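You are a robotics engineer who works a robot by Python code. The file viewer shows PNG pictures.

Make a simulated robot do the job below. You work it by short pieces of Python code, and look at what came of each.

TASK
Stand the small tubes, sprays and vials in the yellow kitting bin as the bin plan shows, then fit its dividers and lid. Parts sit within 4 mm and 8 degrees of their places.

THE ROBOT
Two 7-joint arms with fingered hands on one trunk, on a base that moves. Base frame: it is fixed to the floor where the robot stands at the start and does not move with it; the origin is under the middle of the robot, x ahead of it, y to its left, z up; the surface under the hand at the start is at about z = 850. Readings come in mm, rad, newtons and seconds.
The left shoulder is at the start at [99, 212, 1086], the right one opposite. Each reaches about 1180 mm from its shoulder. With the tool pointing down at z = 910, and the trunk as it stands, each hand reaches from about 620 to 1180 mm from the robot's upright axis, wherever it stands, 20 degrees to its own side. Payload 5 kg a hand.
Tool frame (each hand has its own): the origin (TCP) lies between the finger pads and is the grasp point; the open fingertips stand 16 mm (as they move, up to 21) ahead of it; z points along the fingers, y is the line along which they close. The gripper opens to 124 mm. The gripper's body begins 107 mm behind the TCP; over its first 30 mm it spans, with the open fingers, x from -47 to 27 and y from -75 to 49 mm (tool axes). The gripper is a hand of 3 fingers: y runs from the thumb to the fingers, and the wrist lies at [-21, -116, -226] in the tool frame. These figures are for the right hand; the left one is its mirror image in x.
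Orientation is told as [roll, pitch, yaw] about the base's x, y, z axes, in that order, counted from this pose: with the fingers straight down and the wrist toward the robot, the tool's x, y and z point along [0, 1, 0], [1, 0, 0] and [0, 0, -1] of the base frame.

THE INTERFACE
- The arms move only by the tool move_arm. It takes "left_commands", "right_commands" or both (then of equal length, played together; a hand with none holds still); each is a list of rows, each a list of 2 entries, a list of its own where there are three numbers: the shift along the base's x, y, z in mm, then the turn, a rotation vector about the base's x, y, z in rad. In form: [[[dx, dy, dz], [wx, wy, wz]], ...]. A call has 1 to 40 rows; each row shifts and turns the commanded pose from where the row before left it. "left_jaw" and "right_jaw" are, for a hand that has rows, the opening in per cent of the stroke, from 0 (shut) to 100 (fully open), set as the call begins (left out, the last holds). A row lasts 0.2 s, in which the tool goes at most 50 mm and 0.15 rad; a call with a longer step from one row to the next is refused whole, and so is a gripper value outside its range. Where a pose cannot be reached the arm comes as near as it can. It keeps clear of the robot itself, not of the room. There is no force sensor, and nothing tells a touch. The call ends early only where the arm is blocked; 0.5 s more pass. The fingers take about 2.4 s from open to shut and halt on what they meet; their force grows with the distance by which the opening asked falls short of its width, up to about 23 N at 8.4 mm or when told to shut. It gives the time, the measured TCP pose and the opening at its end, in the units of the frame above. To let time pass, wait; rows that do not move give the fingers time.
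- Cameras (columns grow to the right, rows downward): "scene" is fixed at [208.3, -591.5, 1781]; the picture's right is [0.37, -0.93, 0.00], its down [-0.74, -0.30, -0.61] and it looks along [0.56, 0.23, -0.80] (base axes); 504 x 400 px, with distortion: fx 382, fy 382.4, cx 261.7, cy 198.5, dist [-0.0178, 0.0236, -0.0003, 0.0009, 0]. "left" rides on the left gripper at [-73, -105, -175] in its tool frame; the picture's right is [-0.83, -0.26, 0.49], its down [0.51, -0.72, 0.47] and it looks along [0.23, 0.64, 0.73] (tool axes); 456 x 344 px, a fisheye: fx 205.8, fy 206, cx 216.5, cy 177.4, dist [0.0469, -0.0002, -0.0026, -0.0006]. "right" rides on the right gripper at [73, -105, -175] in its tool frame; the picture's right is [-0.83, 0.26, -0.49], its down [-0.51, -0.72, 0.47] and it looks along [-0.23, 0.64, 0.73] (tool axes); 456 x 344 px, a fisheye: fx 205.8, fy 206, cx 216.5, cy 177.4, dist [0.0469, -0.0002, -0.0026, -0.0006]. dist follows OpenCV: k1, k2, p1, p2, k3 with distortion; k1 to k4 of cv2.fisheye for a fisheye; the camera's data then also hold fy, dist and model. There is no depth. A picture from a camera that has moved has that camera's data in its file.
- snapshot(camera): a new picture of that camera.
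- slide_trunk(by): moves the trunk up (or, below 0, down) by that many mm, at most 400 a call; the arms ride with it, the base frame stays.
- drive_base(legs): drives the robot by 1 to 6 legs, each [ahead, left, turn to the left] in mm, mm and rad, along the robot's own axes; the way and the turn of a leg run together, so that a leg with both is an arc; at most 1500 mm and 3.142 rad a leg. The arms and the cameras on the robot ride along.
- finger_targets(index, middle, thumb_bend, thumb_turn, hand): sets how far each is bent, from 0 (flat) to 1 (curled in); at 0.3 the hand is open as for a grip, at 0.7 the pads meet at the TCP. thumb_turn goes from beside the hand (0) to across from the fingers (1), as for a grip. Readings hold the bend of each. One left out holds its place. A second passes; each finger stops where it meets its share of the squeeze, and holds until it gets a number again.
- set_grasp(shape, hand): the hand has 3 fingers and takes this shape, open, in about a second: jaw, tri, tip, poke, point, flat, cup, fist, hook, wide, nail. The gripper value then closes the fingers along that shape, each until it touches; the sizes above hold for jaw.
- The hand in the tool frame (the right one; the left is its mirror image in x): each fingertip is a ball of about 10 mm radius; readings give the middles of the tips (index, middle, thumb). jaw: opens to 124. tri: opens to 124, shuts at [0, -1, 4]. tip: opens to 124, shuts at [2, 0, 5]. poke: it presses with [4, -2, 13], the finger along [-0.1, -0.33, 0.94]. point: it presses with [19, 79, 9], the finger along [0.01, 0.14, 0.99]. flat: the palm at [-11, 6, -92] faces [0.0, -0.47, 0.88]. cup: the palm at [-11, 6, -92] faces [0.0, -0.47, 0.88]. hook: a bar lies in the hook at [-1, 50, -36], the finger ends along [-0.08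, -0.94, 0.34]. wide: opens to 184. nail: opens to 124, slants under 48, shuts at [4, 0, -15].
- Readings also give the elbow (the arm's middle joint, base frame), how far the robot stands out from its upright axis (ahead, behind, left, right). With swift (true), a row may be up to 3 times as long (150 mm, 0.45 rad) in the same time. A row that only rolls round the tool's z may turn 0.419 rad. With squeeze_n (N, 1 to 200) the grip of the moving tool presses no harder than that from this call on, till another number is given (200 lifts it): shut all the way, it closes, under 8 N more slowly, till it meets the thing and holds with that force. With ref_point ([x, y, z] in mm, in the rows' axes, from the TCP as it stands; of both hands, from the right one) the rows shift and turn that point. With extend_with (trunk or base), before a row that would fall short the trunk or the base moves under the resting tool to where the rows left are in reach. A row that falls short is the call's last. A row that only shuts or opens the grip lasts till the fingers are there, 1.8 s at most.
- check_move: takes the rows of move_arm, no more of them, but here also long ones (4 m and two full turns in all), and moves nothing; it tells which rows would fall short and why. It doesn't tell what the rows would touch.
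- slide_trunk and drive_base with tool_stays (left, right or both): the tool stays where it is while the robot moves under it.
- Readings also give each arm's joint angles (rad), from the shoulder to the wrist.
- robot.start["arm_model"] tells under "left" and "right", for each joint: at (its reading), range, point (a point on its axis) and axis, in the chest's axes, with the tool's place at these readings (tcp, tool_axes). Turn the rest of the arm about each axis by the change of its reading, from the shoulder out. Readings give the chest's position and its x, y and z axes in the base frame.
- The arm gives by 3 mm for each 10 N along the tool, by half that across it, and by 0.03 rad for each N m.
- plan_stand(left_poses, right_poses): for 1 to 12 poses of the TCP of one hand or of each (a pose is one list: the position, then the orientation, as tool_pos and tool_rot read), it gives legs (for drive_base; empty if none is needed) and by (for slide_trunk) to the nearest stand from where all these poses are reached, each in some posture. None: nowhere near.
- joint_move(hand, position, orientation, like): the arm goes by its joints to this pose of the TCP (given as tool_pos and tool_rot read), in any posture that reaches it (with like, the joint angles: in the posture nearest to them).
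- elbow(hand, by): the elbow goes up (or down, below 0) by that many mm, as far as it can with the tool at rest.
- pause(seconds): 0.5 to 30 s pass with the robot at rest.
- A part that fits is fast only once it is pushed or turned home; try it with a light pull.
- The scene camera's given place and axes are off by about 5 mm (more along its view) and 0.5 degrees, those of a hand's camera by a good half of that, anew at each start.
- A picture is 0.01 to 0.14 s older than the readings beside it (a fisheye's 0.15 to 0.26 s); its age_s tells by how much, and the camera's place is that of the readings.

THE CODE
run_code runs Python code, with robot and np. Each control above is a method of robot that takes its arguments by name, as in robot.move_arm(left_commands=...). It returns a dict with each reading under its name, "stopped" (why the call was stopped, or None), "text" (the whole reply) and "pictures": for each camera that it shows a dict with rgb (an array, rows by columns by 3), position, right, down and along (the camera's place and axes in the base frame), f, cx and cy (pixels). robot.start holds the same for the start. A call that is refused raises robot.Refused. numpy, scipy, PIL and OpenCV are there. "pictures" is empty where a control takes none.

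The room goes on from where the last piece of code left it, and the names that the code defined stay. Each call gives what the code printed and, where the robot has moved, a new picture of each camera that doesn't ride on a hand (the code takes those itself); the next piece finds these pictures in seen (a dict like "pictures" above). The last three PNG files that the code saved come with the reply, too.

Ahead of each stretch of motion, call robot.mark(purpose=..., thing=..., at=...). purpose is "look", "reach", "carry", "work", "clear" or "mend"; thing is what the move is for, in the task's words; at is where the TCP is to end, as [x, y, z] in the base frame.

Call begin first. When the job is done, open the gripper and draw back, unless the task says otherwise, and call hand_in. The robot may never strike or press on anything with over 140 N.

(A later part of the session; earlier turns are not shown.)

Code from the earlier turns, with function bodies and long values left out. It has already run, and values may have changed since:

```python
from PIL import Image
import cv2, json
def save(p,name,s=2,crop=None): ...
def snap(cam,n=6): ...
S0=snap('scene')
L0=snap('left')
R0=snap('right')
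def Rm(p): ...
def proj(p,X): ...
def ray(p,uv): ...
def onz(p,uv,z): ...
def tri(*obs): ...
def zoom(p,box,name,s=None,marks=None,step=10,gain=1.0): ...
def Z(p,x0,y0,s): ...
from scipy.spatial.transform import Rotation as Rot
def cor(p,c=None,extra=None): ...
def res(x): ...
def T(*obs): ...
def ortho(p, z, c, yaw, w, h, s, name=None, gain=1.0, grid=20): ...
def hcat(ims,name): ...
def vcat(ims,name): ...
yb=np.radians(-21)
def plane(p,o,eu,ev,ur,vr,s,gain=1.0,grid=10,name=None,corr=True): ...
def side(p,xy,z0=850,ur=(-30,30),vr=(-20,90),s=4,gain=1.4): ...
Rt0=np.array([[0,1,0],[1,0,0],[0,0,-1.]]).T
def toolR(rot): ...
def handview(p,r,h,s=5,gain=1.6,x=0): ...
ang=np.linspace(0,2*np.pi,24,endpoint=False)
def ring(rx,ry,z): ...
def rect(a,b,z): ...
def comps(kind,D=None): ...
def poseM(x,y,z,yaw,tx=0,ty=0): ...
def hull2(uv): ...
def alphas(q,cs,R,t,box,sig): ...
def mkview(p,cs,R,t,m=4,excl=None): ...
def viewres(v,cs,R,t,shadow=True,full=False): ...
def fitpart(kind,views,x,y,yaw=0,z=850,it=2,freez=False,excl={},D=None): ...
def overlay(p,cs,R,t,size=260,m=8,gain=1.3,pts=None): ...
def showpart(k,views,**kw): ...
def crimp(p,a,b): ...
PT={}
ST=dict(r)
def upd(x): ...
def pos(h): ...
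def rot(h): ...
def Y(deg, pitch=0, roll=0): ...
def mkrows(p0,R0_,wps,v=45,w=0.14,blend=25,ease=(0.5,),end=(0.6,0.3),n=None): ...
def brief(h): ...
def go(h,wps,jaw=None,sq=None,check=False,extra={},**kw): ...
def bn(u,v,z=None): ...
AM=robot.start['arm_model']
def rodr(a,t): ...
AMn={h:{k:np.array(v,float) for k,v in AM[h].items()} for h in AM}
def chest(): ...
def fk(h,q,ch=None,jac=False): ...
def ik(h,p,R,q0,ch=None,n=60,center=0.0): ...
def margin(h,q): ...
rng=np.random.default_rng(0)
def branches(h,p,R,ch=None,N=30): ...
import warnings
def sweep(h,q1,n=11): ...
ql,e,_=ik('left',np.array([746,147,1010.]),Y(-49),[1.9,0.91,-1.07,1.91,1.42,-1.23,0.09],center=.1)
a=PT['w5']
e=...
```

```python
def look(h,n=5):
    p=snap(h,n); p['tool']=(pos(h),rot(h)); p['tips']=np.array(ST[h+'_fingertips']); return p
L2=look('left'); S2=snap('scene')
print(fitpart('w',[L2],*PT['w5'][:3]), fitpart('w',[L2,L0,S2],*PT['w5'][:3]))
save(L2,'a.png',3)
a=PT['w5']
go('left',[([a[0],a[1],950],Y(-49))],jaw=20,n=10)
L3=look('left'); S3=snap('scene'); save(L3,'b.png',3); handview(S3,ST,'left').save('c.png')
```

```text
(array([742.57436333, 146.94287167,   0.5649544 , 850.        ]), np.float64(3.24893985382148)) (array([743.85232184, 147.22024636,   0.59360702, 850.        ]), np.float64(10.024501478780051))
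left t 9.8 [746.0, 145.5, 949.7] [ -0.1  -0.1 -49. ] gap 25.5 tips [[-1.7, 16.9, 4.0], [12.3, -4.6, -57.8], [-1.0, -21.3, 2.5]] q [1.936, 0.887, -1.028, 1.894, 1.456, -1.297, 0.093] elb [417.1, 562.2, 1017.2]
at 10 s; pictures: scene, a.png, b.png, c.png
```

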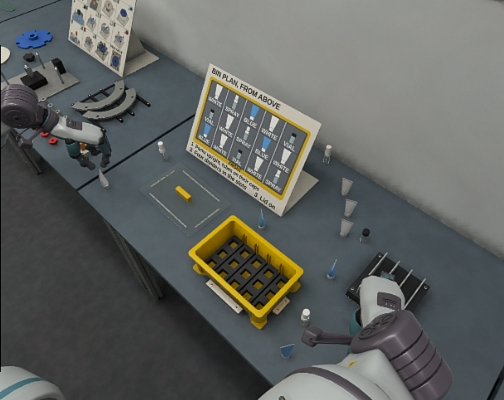

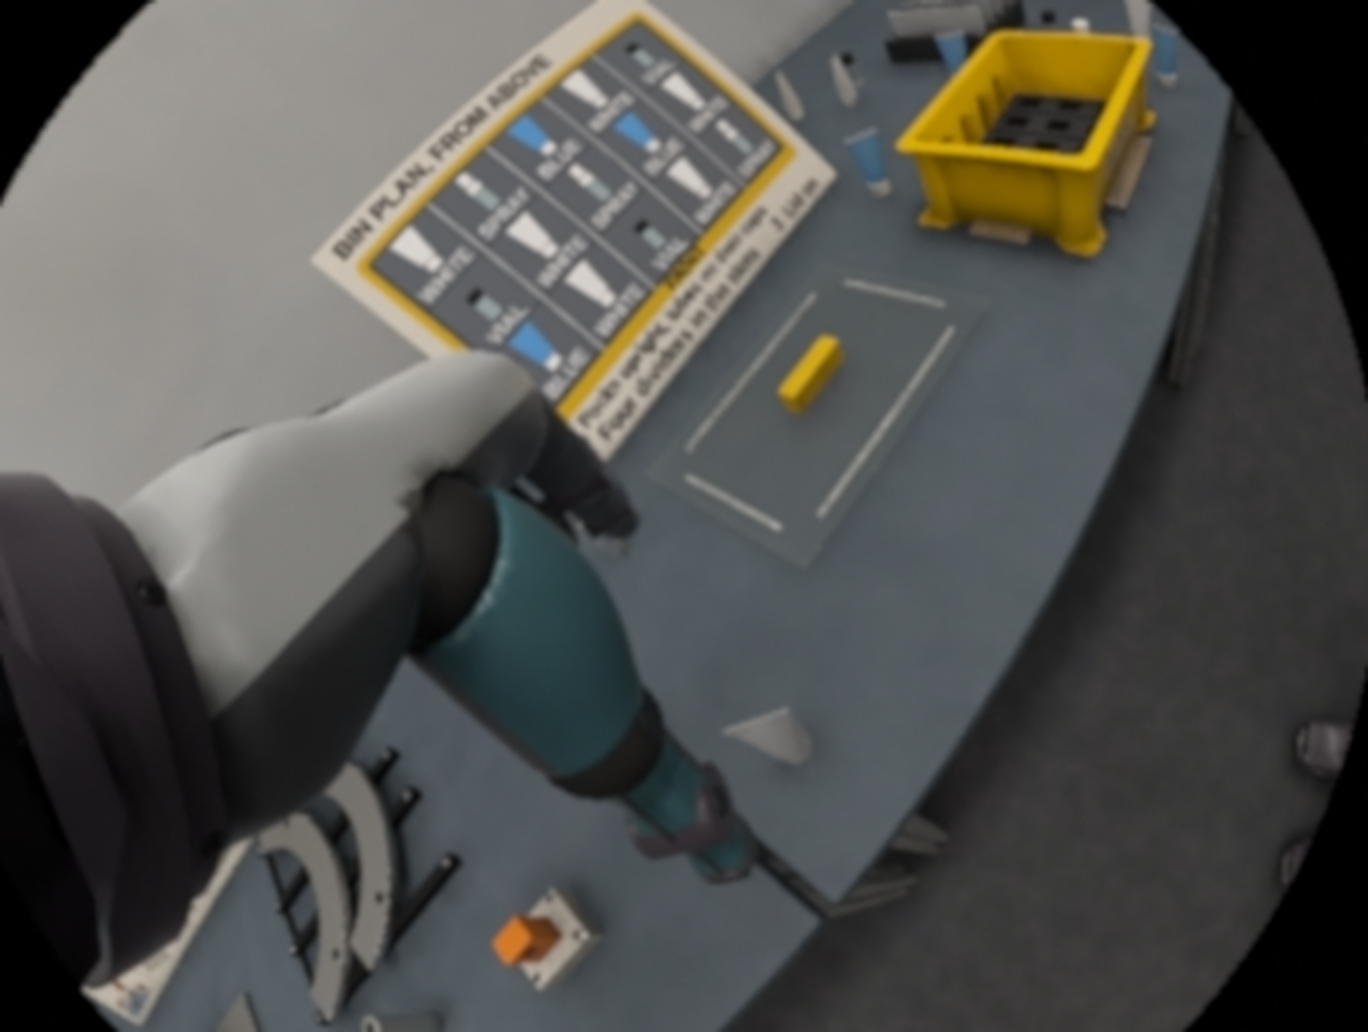

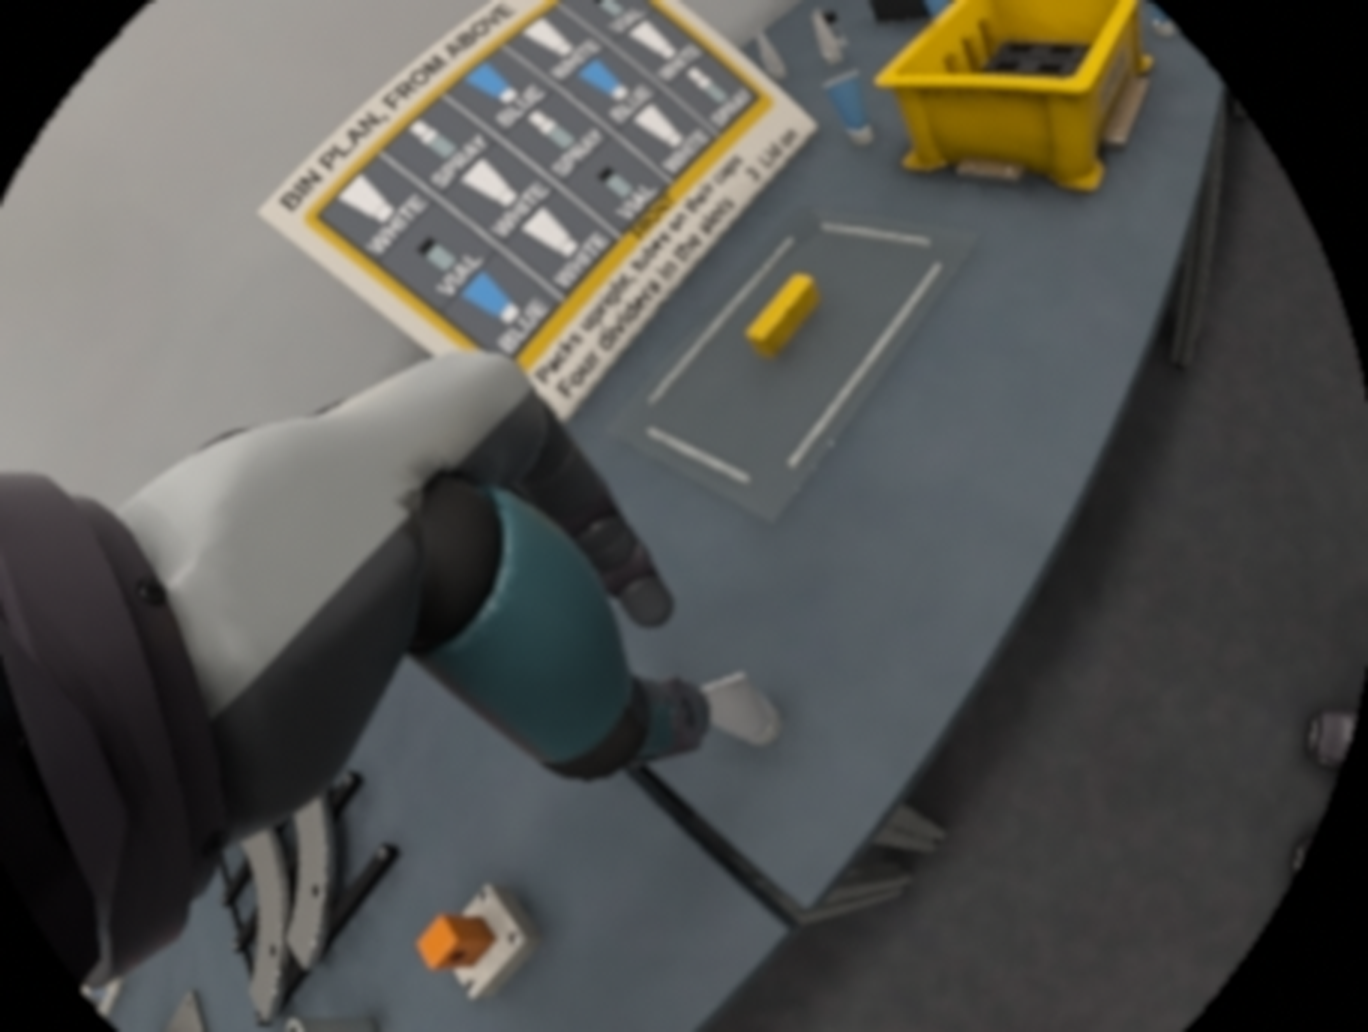

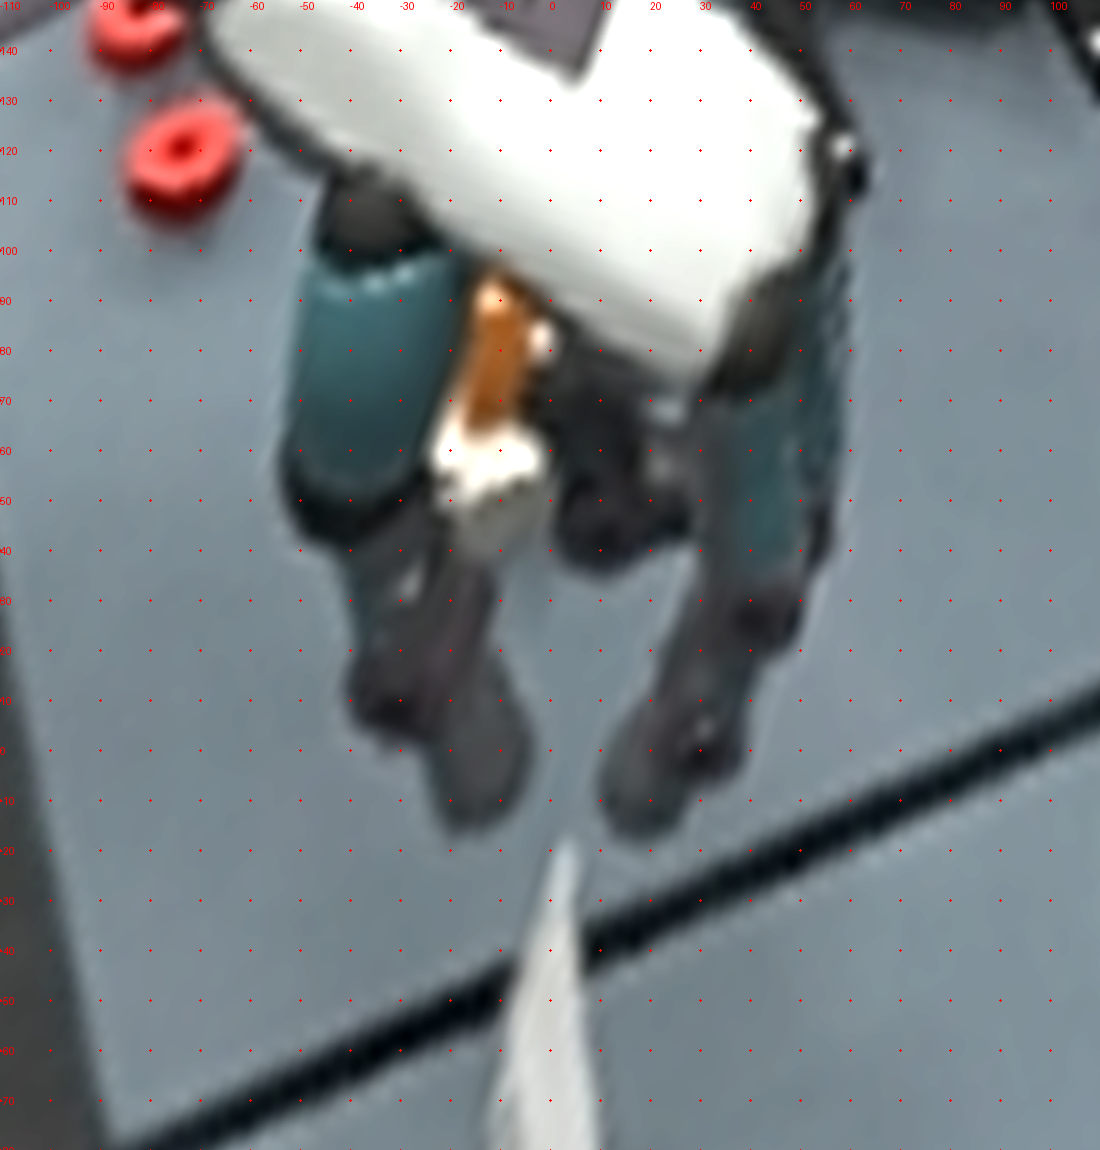

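```python
def handballs(h,tips=None,half=None,full=True):
    # right-hand tool frame, mirrored for left. returns centres, radii
    if tips is None: ti=np.array([2,half-.5,4.5]); tt=np.array([1,-half-.5,3])
    else:
        ti=np.array(tips[0],float).copy(); tt=np.array(tips[2],float).copy()
        if h=='left': ti[0]*=-1; tt[0]*=-1
    di=ti[1]-16.9; dt=tt[1]+21.3
    idx=[(ti,10),([2.5,25+di*.8,-12],11.5),([4,35+di*.58,-36],12.5),([7,39+di*.05,-85],13)]
    th=[(tt,10.5),([1,-30+dt*.8,-19],13),([1,-34+dt*.62,-37],12),([1,-41+dt*.5,-55],15.5),([1,-39+dt*.2,-85],18),([0,-35,-110],18)]
    chains=[idx,th]
    if full:
        chains+=[[([-12.5,-4,-56],11),([-14,18,-48],12),([-16,32,-62],12),([-17,39,-85],13)],
                 [([5,35,-98],18),([0,-60,-150],24)],[([-20,35,-98],18),([-25,-60,-150],24)],
                 [([-15,-75,-170],42),([-21,-116,-226],55)],[([73,-105,-175],20),([20,-100,-185],10)]]
    C=[];Rr=[]
    for ch in chains:
        for (a,ra_),(b,rb_) in zip(ch[:-1],ch[1:]):
            a=np.array(a,float);b=np.array(b,float); n=int(np.linalg.norm(b-a)/(.4*min(ra_,rb_)))+2
            for s in np.linspace(0,1,n): C.append(a+(b-a)*s); Rr.append(ra_+(rb_-ra_)*s)
    C=np.array(C)
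    if h=='left': C[:,0]*=-1
    return C,np.array(Rr)
def drawballs(p,X,Rr,box,s,gain=1.5):
    q=cor(p); im=Image.fromarray(np.clip(p['rgb']*float(gain),0,255).astype(np.uint8)).crop(box).resize(((box[2]-box[0])*s,(box[3]-box[1])*s),Image.BICUBIC)
    m=np.zeros((im.height,im.width),np.uint8)
    for c,r_ in zip(X,Rr):
        d=c-q['position']; D=np.linalg.norm(d); d/=D; e1=np.cross(d,[.3,.2,1]); e1/=np.linalg.norm(e1); e2=np.cross(d,e1)
        uv=proj(q,c+r_*(np.cos(ang)[:,None]*e1+np.sin(ang)[:,None]*e2)); cv2.fillConvexPoly(m,((uv-[box[0]-.5,box[1]-.5])*s).round().astype(np.int32),1)
    a=np.array(im); a[cv2.morphologyEx(m,cv2.MORPH_GRADIENT,np.ones((2,2),np.uint8))>0]=(255,0,0)
    return Image.fromarray(a)
C,Rr=handballs('left',L3['tips'],full=False); X=C@(rot('left').as_matrix()@Rt0).T+pos('left')
hcat([drawballs(S3,X,Rr,(55,110,125,185),10),drawballs(L3,X,Rr,(130,125,270,275),5,2.)],'a.png')
zoom(L3,(170,160,270,270),'b.png',gain=2.)
```

```text
at 10 s; pictures: a.png, b.png
```

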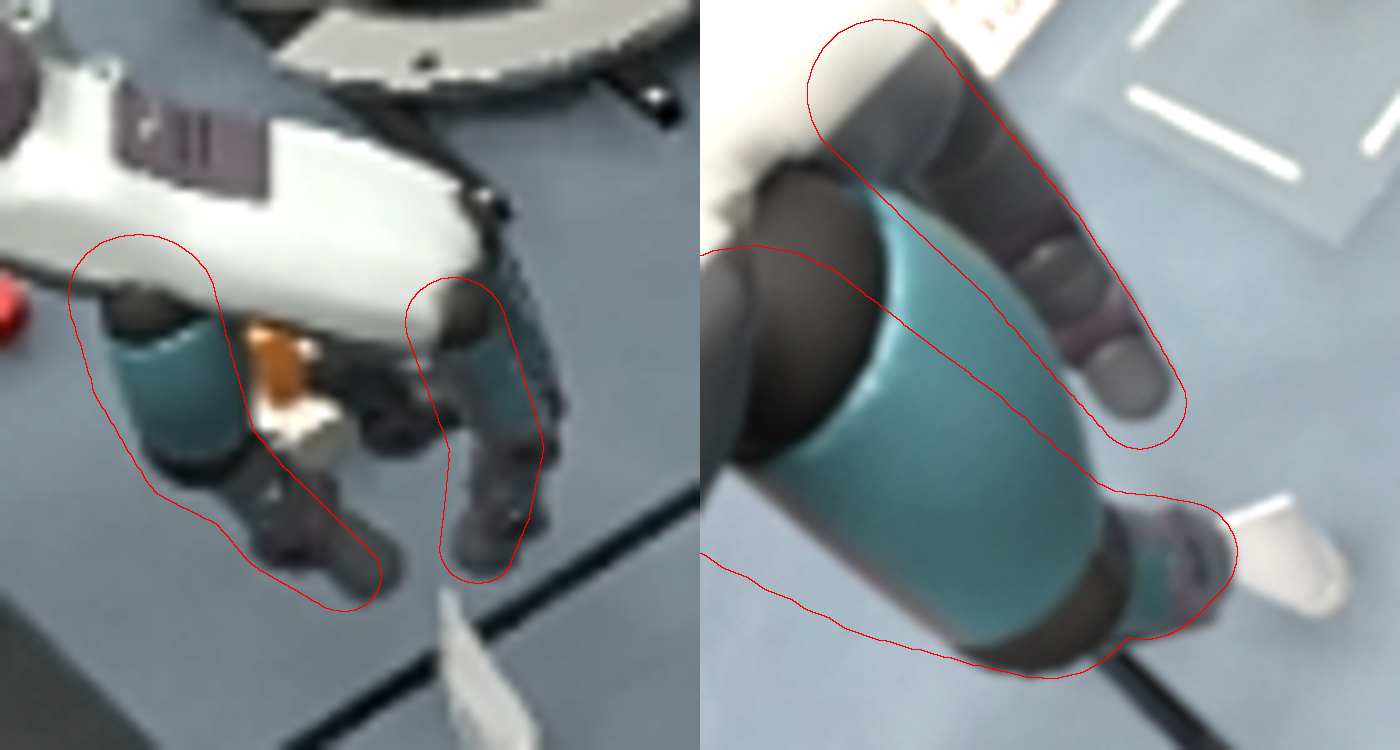

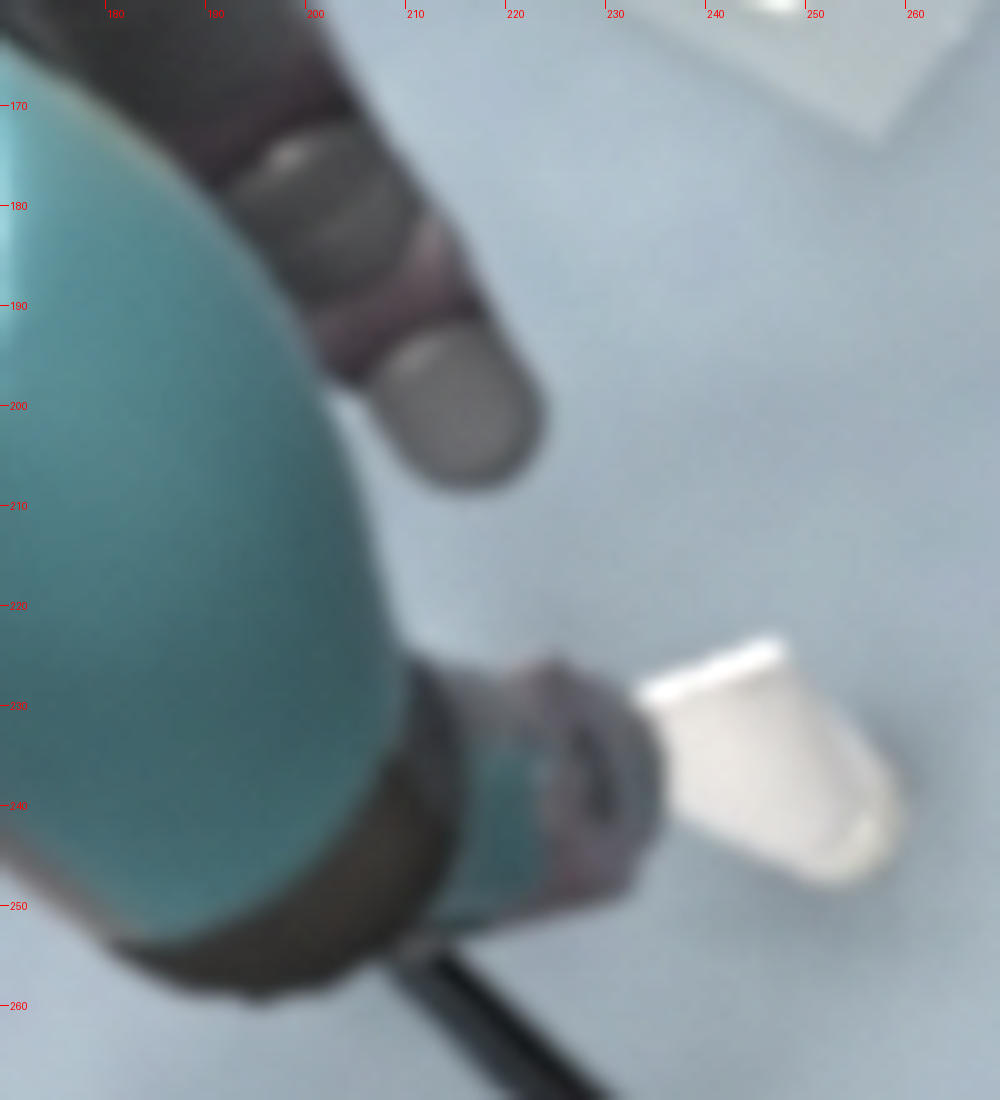

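```python
from scipy.spatial import cKDTree
PLAN=[list('wsbwv'),list('vwsbw'),list('bwvws')]   # back, mid, front
ZF=853.
def puv(i,j): return np.array([(j-2)*44.,(1-i)*42.])
# bin frame: X = back (v), Y = left (-u), so hand yaw in it = yaw - yb
def pB(i,j): u,v=puv(i,j); return np.array([v,-u,ZF])
def binsd(C):
    z=np.minimum(C[:,2],930); f=(930-z)/65; hx=69.5-3.5*f; hy=113-5*f; rc_=8
    qx=np.abs(C[:,0])-hx+rc_; qy=np.abs(C[:,1])-hy+rc_
    d2=-(np.hypot(np.maximum(qx,0),np.maximum(qy,0))+np.minimum(np.maximum(qx,qy),0)-rc_)
    dz=C[:,2]-930
    d=np.where(dz>0,np.hypot(np.maximum(d2,0)+np.maximum(-d2-13,0),dz),d2)
    yy=np.abs(np.abs(np.abs(C[:,1])-44)-22)
    rib=np.sqrt(np.maximum(63-np.abs(C[:,0]),0)**2+np.maximum(yy-4,0)**2+np.maximum(C[:,2]-898,0)**2)
    return np.minimum(np.minimum(d,rib),C[:,2]-865)
def cloud(kind):
    P=[]
    if kind in 'wb':
        for z in np.arange(9,66,4.):
            s=min((z-9)/51,1); P.append(ring(10.3+6.2*s,10.3*(1-s)+1*s,z))
        P.append(np.stack([np.linspace(-16.5,16.5,12),np.zeros(12),np.full(12,65)],1))
    elif kind=='v':
        for z in np.arange(10,43,4.): P.append(ring(9.7,9.7,z))
        P.append(ring(5,5,42))
    else:
        for z in np.arange(12,69,4.): r_=10 if z<48 else 8.3; P.append(ring(r_,r_,z))
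        P.append(ring(4,4,68))
    return np.vstack(P)
CL={k:cloud(k) for k in 'wbvs'}
HT={'w':65,'b':65,'v':42,'s':68}; HALF={'w':11.5,'b':11.5,'v':19.5,'s':18}; GD={'w':7,'b':7,'v':5,'s':6}
def obstacles(placed):
    P=[CL[PLAN[i][j]]@Rot.from_euler('z',y,degrees=True).as_matrix().T+pB(i,j) for (i,j),y in placed.items()]
    return cKDTree(np.vstack(P)) if P else None
HB={}
def clear(h,i,j,Rh,tree,op=2.5,lift=1.5,tilt=None,gd=None,det=False):
    k=PLAN[i][j]; key=(h,k,op)
    if key not in HB:
        C,Rr=handballs(h,half=HALF[k]+op); m=C[:,2]>-100; HB[key]=(C[m]-[0,0,4],Rr[m])
    C,Rr=HB[key]; g=np.array([0,0,HT[k]-(gd or GD[k])])
    if tilt is not None: g=tilt.apply(g)
    X=C@(Rh.as_matrix()@Rt0).T+pB(i,j)+g+[0,0,lift]
    db=(binsd(X)-Rr).min(); dp=(tree.query(X)[0]-Rr).min() if tree else 99
    return (db,dp) if det else min(db,dp)
def best(h,i,j,placed,yaws,rolls=(0,),pitches=(0,),top=4,**kw):
    tree=obstacles(placed); o=[(round(clear(h,i,j,Y(y,p_,r_),tree,**kw),1),y,r_,p_) for y in yaws for r_ in rolls for p_ in pitches]
    return sorted(o,key=lambda a:-(min(a[0],6)-.03*(abs(a[2])+abs(a[3]))))[:top]
for (i,j) in [(0,4),(1,0),(2,2),(2,4),(0,0),(2,0),(1,4),(0,1),(0,2),(2,1)]:
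    print((i,j),PLAN[i][j],'upright',best('right',i,j,{},range(-45,181,15),top=3))
    print('      leaning',best('right',i,j,{},range(-45,181,15),range(-40,41,10),range(-30,31,10),top=5))
```

```text
(0, 4) v upright [(np.float64(-10.6), 45, 0, 0), (np.float64(-12.9), 135, 0, 0), (np.float64(-13.7), 150, 0, 0)]
      leaning [(np.float64(0.9), -45, 0, -30), (np.float64(0.7), -45, 10, -30), (np.float64(-0.4), 150, 0, 30), (np.float64(-0.4), 150, -10, 30), (np.float64(-0.5), 150, 10, 30)]
(1, 0) v upright [(np.float64(8.6), 0, 0, 0), (np.float64(5.4), 180, 0, 0), (np.float64(3.1), 165, 0, 0)]
      leaning [(np.float64(8.6), 0, 0, 0), (np.float64(6.6), 0, 0, -10), (np.float64(8.1), 0, 0, 10), (np.float64(10.0), 0, 10, 0), (np.float64(8.2), 165, -10, 0)]
(2, 2) v upright [(np.float64(8.0), 90, 0, 0), (np.float64(2.3), 75, 0, 0), (np.float64(1.5), 105, 0, 0)]
      leaning [(np.float64(8.0), 90, 0, 0), (np.float64(8.4), 90, 0, -10), (np.float64(7.7), 90, 0, 10), (np.float64(8.9), 90, 10, 0), (np.float64(8.5), 90, 0, -20)]
(2, 4) s upright [(np.float64(-3.7), -45, 0, 0), (np.float64(-5.1), 45, 0, 0), (np.float64(-6.4), 135, 0, 0)]
      leaning [(np.float64(2.5), 45, 0, 30), (np.float64(2.6), 45, -10, 30), (np.float64(2.3), 45, 10, 30), (np.float64(2.4), 45, -20, 30), (np.float64(2.0), -30, -20, 30)]
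(0, 0) w upright [(np.float64(-1.4), 135, 0, 0), (np.float64(-3.3), 30, 0, 0), (np.float64(-4.3), -45, 0, 0)]
      leaning [(np.float64(6.3), 30, 0, -30), (np.float64(5.9), 15, 0, -30), (np.float64(6.5), 30, 10, -30), (np.float64(5.7), 15, -10, -30), (np.float64(5.7), 15, 10, -30)]
(2, 0) b upright [(np.float64(-2.8), 135, 0, 0), (np.float64(-4.3), -45, 0, 0), (np.float64(-4.3), -30, 0, 0)]
      leaning [(np.float64(6.6), -30, 0, 30), (np.float64(6.8), 135, 0, -30), (np.float64(6.4), 135, 10, -30), (np.float64(5.9), -30, 10, 30), (np.float64(5.4), 150, 0, -30)]
(1, 4) w upright [(np.float64(9.9), -15, 0, 0), (np.float64(13.5), 0, 0, 0), (np.float64(7.4), 15, 0, 0)]
      leaning [(np.float64(9.9), -15, 0, 0), (np.float64(13.5), 0, 0, 0), (np.float64(7.4), 15, 0, 0), (np.float64(10.7), 180, 0, 0), (np.float64(6.7), -30, -10, 0)]
(0, 1) s upright [(np.float64(11.4), 75, 0, 0), (np.float64(16.4), 90, 0, 0), (np.float64(9.3), 105, 0, 0)]
      leaning [(np.float64(11.4), 75, 0, 0), (np.float64(16.4), 90, 0, 0), (np.float64(9.3), 105, 0, 0), (np.float64(6.9), 60, -10, 0), (np.float64(7.0), 60, 0, -10)]
(0, 2) b upright [(np.float64(6.4), 60, 0, 0), (np.float64(12.4), 75, 0, 0), (np.float64(16.0), 90, 0, 0)]
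      leaning [(np.float64(6.4), 60, 0, 0), (np.float64(12.4), 75, 0, 0), (np.float64(16.0), 90, 0, 0), (np.float64(9.8), 105, 0, 0), (np.float64(9.2), 60, -10, 0)]
(2, 1) w upright [(np.float64(7.9), 75, 0, 0), (np.float64(13.2), 90, 0, 0), (np.float64(7.1), 105, 0, 0)]
      leaning [(np.float64(7.9), 75, 0, 0), (np.float64(13.2), 90, 0, 0), (np.float64(7.1), 105, 0, 0), (np.float64(6.3), 75, 0, -10), (np.float64(9.7), 75, 0, 10)]
at 10 s; pictures: none, as the robot has not moved
```

```python
def corner(h,i,j,placed,tl,lift=1.5,op=2.5,yaws=range(-60,181,10),rolls=range(-50,51,10),top=3,gd=None):
    tree=obstacles(placed); d=-np.sign(pB(i,j)[:2]); d=d/np.linalg.norm(d)
    tilt=Rot.from_rotvec(np.cross([0,0,1],[d[0],d[1],0])*np.radians(tl))
    o=[(float(round(clear(h,i,j,tilt*Y(y,0,r_),tree,op=op,lift=lift,tilt=tilt,gd=gd),1)),y,r_) for y in yaws for r_ in rolls]
    return sorted(o,key=lambda a:-(a[0]-.02*abs(a[2])))[:top]
for (i,j) in [(0,4),(2,4),(0,0),(2,0)]:
    for tl in (0,6,12):
        for lift in (1.5,5):
            print((i,j),PLAN[i][j],'tilt',tl,'lift',lift,corner('right',i,j,{},tl,lift,top=5))
```

```text
(0, 4) v tilt 0 lift 1.5 [(-4.7, 40, -40), (-4.6, 40, -50), (-4.8, 50, -40), (-4.8, 50, -50), (-5.2, 50, -30)]
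(0, 4) v tilt 0 lift 5 [(-4.5, 50, -40), (-4.7, 40, -40), (-4.5, 50, -50), (-4.6, 40, -50), (-5.0, 40, -30)]
(0, 4) v tilt 6 lift 1.5 [(-2.0, 50, -30), (-2.1, 40, -30), (-2.0, 50, -40), (-2.1, 40, -40), (-2.1, 50, -50)]
(0, 4) v tilt 6 lift 5 [(-1.8, 50, -30), (-2.0, 40, -30), (-1.8, 50, -40), (-2.4, 40, -20), (-1.8, 50, -50)]
(0, 4) v tilt 12 lift 1.5 [(0.7, 50, -20), (0.7, 40, -30), (0.7, 50, -30), (0.4, 40, -20), (-0.2, 140, 0)]
(0, 4) v tilt 12 lift 5 [(0.9, 50, -20), (0.9, 50, -30), (0.6, 40, -20), (0.1, 140, 0), (0.7, 40, -30)]
(2, 4) s tilt 0 lift 1.5 [(1.1, -40, -40), (1.1, -40, -50), (0.3, -40, -30), (-0.0, 140, 40), (0.2, 140, 50)]
(2, 4) s tilt 0 lift 5 [(1.3, -40, -40), (1.3, -40, -50), (0.7, -40, -30), (0.4, 140, 50), (0.2, 140, 40)]
(2, 4) s tilt 6 lift 1.5 [(5.7, -40, -30), (5.7, -40, -40), (5.6, -40, -50), (4.3, -40, -20), (4.4, 140, 30)]
(2, 4) s tilt 6 lift 5 [(5.9, -40, -30), (5.9, -40, -40), (5.8, -40, -50), (4.8, -40, -20), (4.7, 140, 30)]
(2, 4) s tilt 12 lift 1.5 [(10.2, -40, -30), (9.8, -40, -20), (10.2, -40, -40), (10.1, -40, -50), (9.0, 140, 30)]
(2, 4) s tilt 12 lift 5 [(10.4, -40, -30), (10.1, -40, -20), (10.4, -40, -40), (10.3, -40, -50), (8.8, -40, -10)]
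(0, 0) w tilt 0 lift 1.5 [(5.7, 140, -40), (5.5, 140, -50), (3.7, 140, -30), (3.8, -40, 40), (4.0, -40, 50)]
(0, 0) w tilt 0 lift 5 [(5.9, 140, -40), (5.8, 140, -50), (4.3, 140, -30), (4.1, -40, 40), (4.3, -40, 50)]
(0, 0) w tilt 6 lift 1.5 [(9.9, 140, -40), (9.3, 140, -30), (9.6, 140, -50), (8.4, -40, 50), (8.2, -40, 40)]
(0, 0) w tilt 6 lift 5 [(10.2, 140, -40), (9.6, 140, -30), (9.9, 140, -50), (8.5, -40, 40), (8.7, -40, 50)]
(0, 0) w tilt 12 lift 1.5 [(13.1, 140, -30), (12.9, 140, -20), (13.0, 140, -40), (12.4, 130, -30), (12.3, -40, 30)]
(0, 0) w tilt 12 lift 5 [(14.4, 140, -30), (14.2, 140, -40), (13.9, 140, -50), (13.2, 140, -20), (12.6, 130, -30)]
(2, 0) b tilt 0 lift 1.5 [(3.6, 40, 40), (3.8, 40, 50), (2.8, 40, 30), (2.3, 50, 50), (1.5, 50, 40)]
(2, 0) b tilt 0 lift 5 [(3.9, 40, 40), (4.1, 40, 50), (3.4, 40, 30), (2.6, 50, 50), (1.7, 40, 20)]
(2, 0) b tilt 6 lift 1.5 [(7.8, 40, 30), (8.0, 40, 40), (8.1, 40, 50), (6.4, 40, 20), (6.9, 30, 50)]
(2, 0) b tilt 6 lift 5 [(8.1, 40, 30), (8.4, 40, 50), (8.2, 40, 40), (7.0, 40, 20), (7.1, 30, 50)]
(2, 0) b tilt 12 lift 1.5 [(11.9, 40, 20), (12.0, 40, 30), (12.2, 40, 40), (11.2, 30, 40), (10.8, 50, 40)]
(2, 0) b tilt 12 lift 5 [(12.2, 40, 20), (12.3, 40, 30), (12.5, 40, 40), (10.8, 140, 10), (11.4, 30, 40)]
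at 10 s; pictures: none, as the robot has not moved
```

```python
a=PT['v2']
qr,e,_=ik('right',np.array([a[0],a[1],1000.]),Y(69),[1.06,1.49,-0.25,1.39,2.1,-1.59,-1.31],center=.1); print(qr.round(2),e); sweep('right',qr)
robot.mark(purpose='reach',thing='vial',at=[a[0],a[1],1000])
upd(robot.set_grasp(shape='tip',hand='right'))
try:
    x=upd(robot.joint_move(hand='right',position=[a[0],a[1],1000],orientation=[0,0,np.radians(69)],like=qr.round(3).tolist())); print(x['text'])
    CMD={'left':(np.array([PT['w5'][0]+.7,PT['w5'][1]-1.2,950.6]),Y(-49)),'right':(np.array([a[0],a[1],1000]),Y(69))}
    R2=look('right'); S4=snap('scene'); save(R2,'a.png',3); save(S4,'b.png',3)
except robot.Refused as e: print('refused',e)
```

```text
[ 1.53  1.46 -0.49  1.34  2.05 -1.77 -1.2 ] 3.595093471822542e-13
0.0 [ 496. -670. 1116.] cam [ 391. -597. 1291.] wrist [ 380. -691. 1341.] elb [   1. -495. 1461.]
0.1 [ 574. -704. 1158.] cam [ 410. -625. 1276.] wrist [ 387. -714. 1331.] elb [  -7. -536. 1425.]
0.2 [ 623. -760. 1204.] cam [ 441. -656. 1261.] wrist [ 397. -735. 1319.] elb [ -10. -572. 1384.]
0.3 [ 639. -830. 1230.] cam [ 474. -691. 1249.] wrist [ 409. -754. 1307.] elb [  -7. -604. 1342.]
0.4 [ 633. -895. 1220.] cam [ 499. -725. 1233.] wrist [ 423. -771. 1294.] elb [   3. -632. 1298.]
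0.5 [ 617. -934. 1175.] cam [ 513. -747. 1210.] wrist [ 441. -784. 1280.] elb [  18. -655. 1254.]
0.6 [ 604. -934. 1109.] cam [ 516. -751. 1186.] wrist [ 462. -795. 1267.] elb [  40. -672. 1211.]
0.7 [ 597. -895. 1047.] cam [ 510. -740. 1170.] wrist [ 485. -801. 1255.] elb [  67. -684. 1169.]
0.8 [ 596. -830. 1005.] cam [ 498. -728. 1169.] wrist [ 512. -804. 1244.] elb [  99. -690. 1131.]
0.9 [ 597. -753.  990.] cam [ 487. -731. 1175.] wrist [ 542. -803. 1234.] elb [ 136. -691. 1097.]
1.0 [ 596. -681. 1000.] cam [ 490. -753. 1175.] wrist [ 574. -797. 1226.] elb [ 176. -685. 1067.]
time_s: 16.5
left_tool_pos: [746.1, 145.4, 950.0]
left_tool_rot: [-0.001, -0.001, -0.855]
left_finger_gap: 23.4
left_shape: tip
left_bend: [0.61, 0.93, 0.62, 1.0]
left_fingertips: [[-1.3, 22.2, 5.9], [13.3, -4.0, -56.5], [-0.3, -23.1, 2.9]]
left_joint angles: [1.934, 0.887, -1.03, 1.894, 1.454, -1.295, 0.093]
left_elbow: [418.4, 562.2, 1019.7]
right_tool_pos: [596.1, -680.2, 999.7]
right_tool_rot: [-0.002, -0.003, 1.208]
right_finger_gap: 116.3
right_shape: tip
right_bend: [0.31, 0.93, 0.3, 0.97]
right_fingertips: [[-0.5, 71.4, 3.0], [-11.7, -3.5, -56.5], [-0.1, -72.6, 1.7]]
right_joint angles: [1.463, 1.436, -0.401, 1.34, 2.025, -1.785, -1.196]
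right_elbow: [178.7, -686.2, 1061.9]
trunk travel left (down, up): [-275.0, 288.0]
robot x, y, heading: [-4.1, -1.1, -0.003]
stands out: [803.0, 297.0, 657.0, 883.0]
chest position: [82.5, -0.1, 1099.4]
chest axes: [[0.8082, 0.0001, -0.5889], [0.0, 1.0, 0.0], [0.5889, 0.0, 0.8082]]
at 18 s; pictures: scene, a.png, b.png
```

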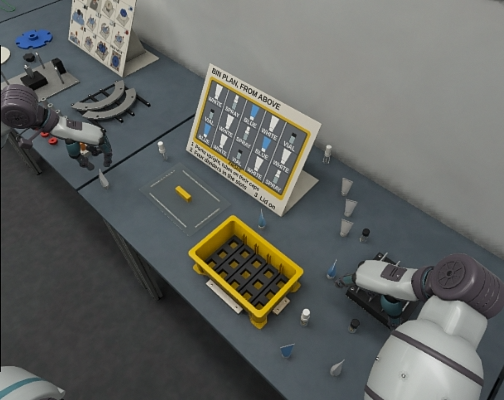

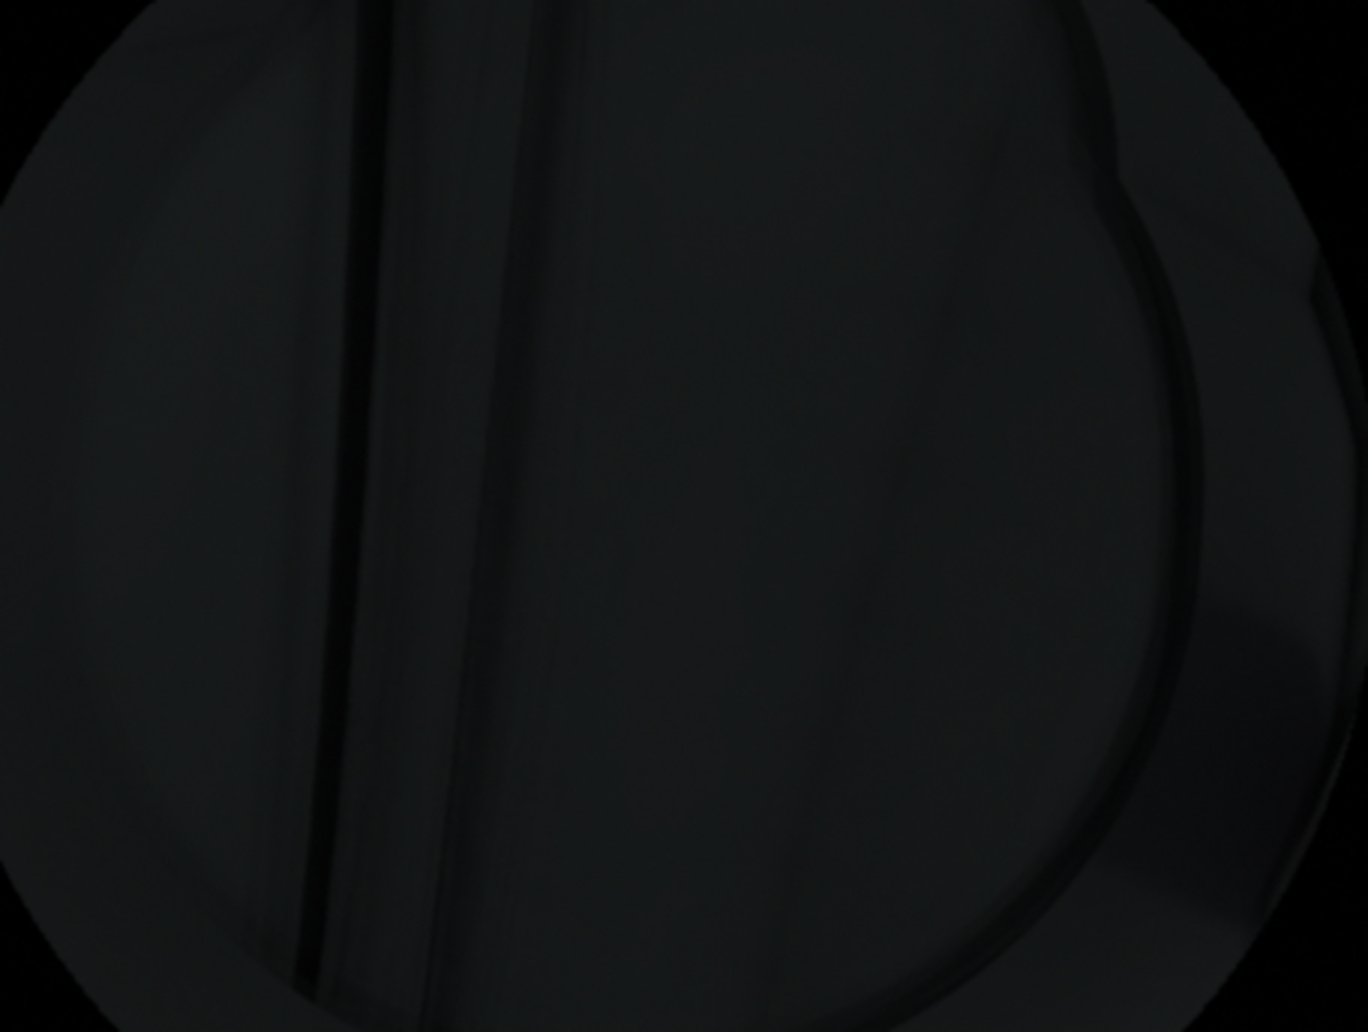

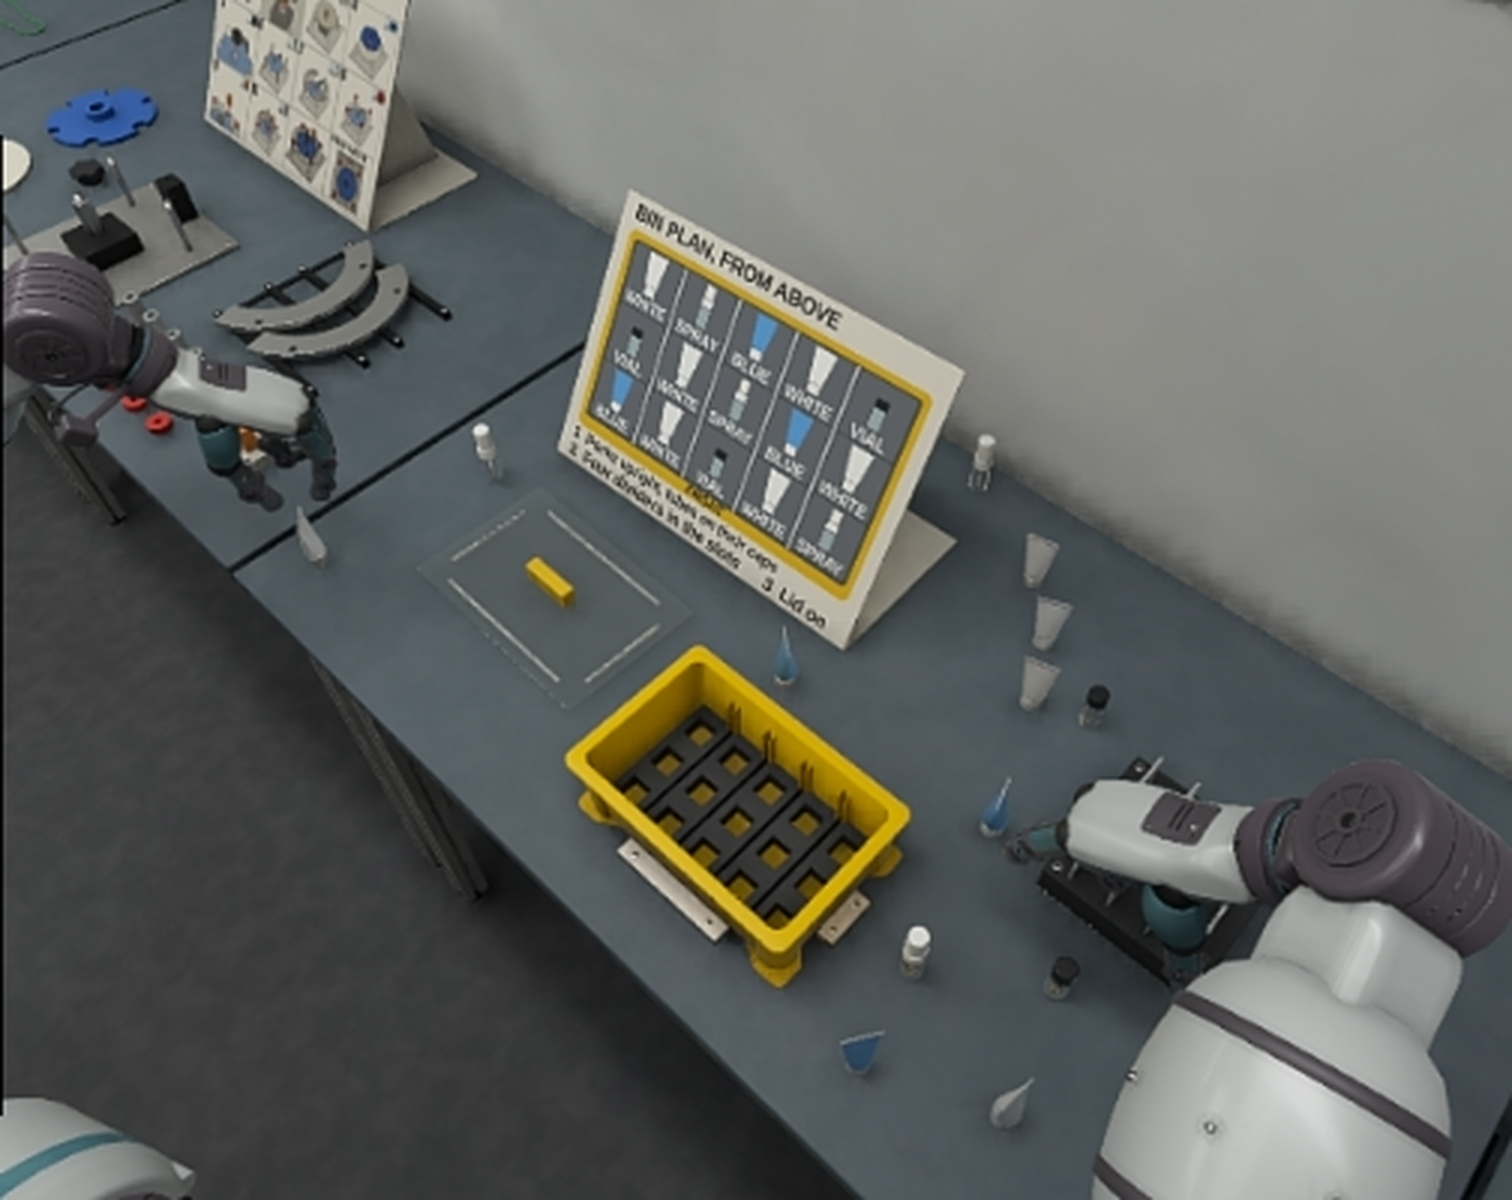

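```python
c0=(700,-600)
vcat([hcat([ortho(S0,850,c0,yb,900,760,.8,gain=1.3,grid=100),ortho(S4,850,c0,yb,900,760,.8,gain=1.3,grid=100)],None),
      hcat([ortho(R0,850,c0,yb,900,760,.8,gain=1.3,grid=100),ortho(L2,850,c0,yb,900,760,.8,gain=1.3,grid=100)],None)],'a.png')
L4=look('left')
vcat([Image.fromarray(L2['rgb'][:80,240:420]).resize((1440,640),Image.BICUBIC),Image.fromarray(L4['rgb'][:80,240:420]).resize((1440,640),Image.BICUBIC)],'b.png')
C,Rr=handballs('left',L4['tips'],full=False); X=C@(rot('left').as_matrix()@Rt0).T+pos('left')
hcat([drawballs(S4,X,Rr,(55,110,125,185),10),drawballs(L4,X,Rr,(130,125,270,275),5,2.)],'c.png')
```

```text
at 21 s; pictures: a.png, b.png, c.png
```

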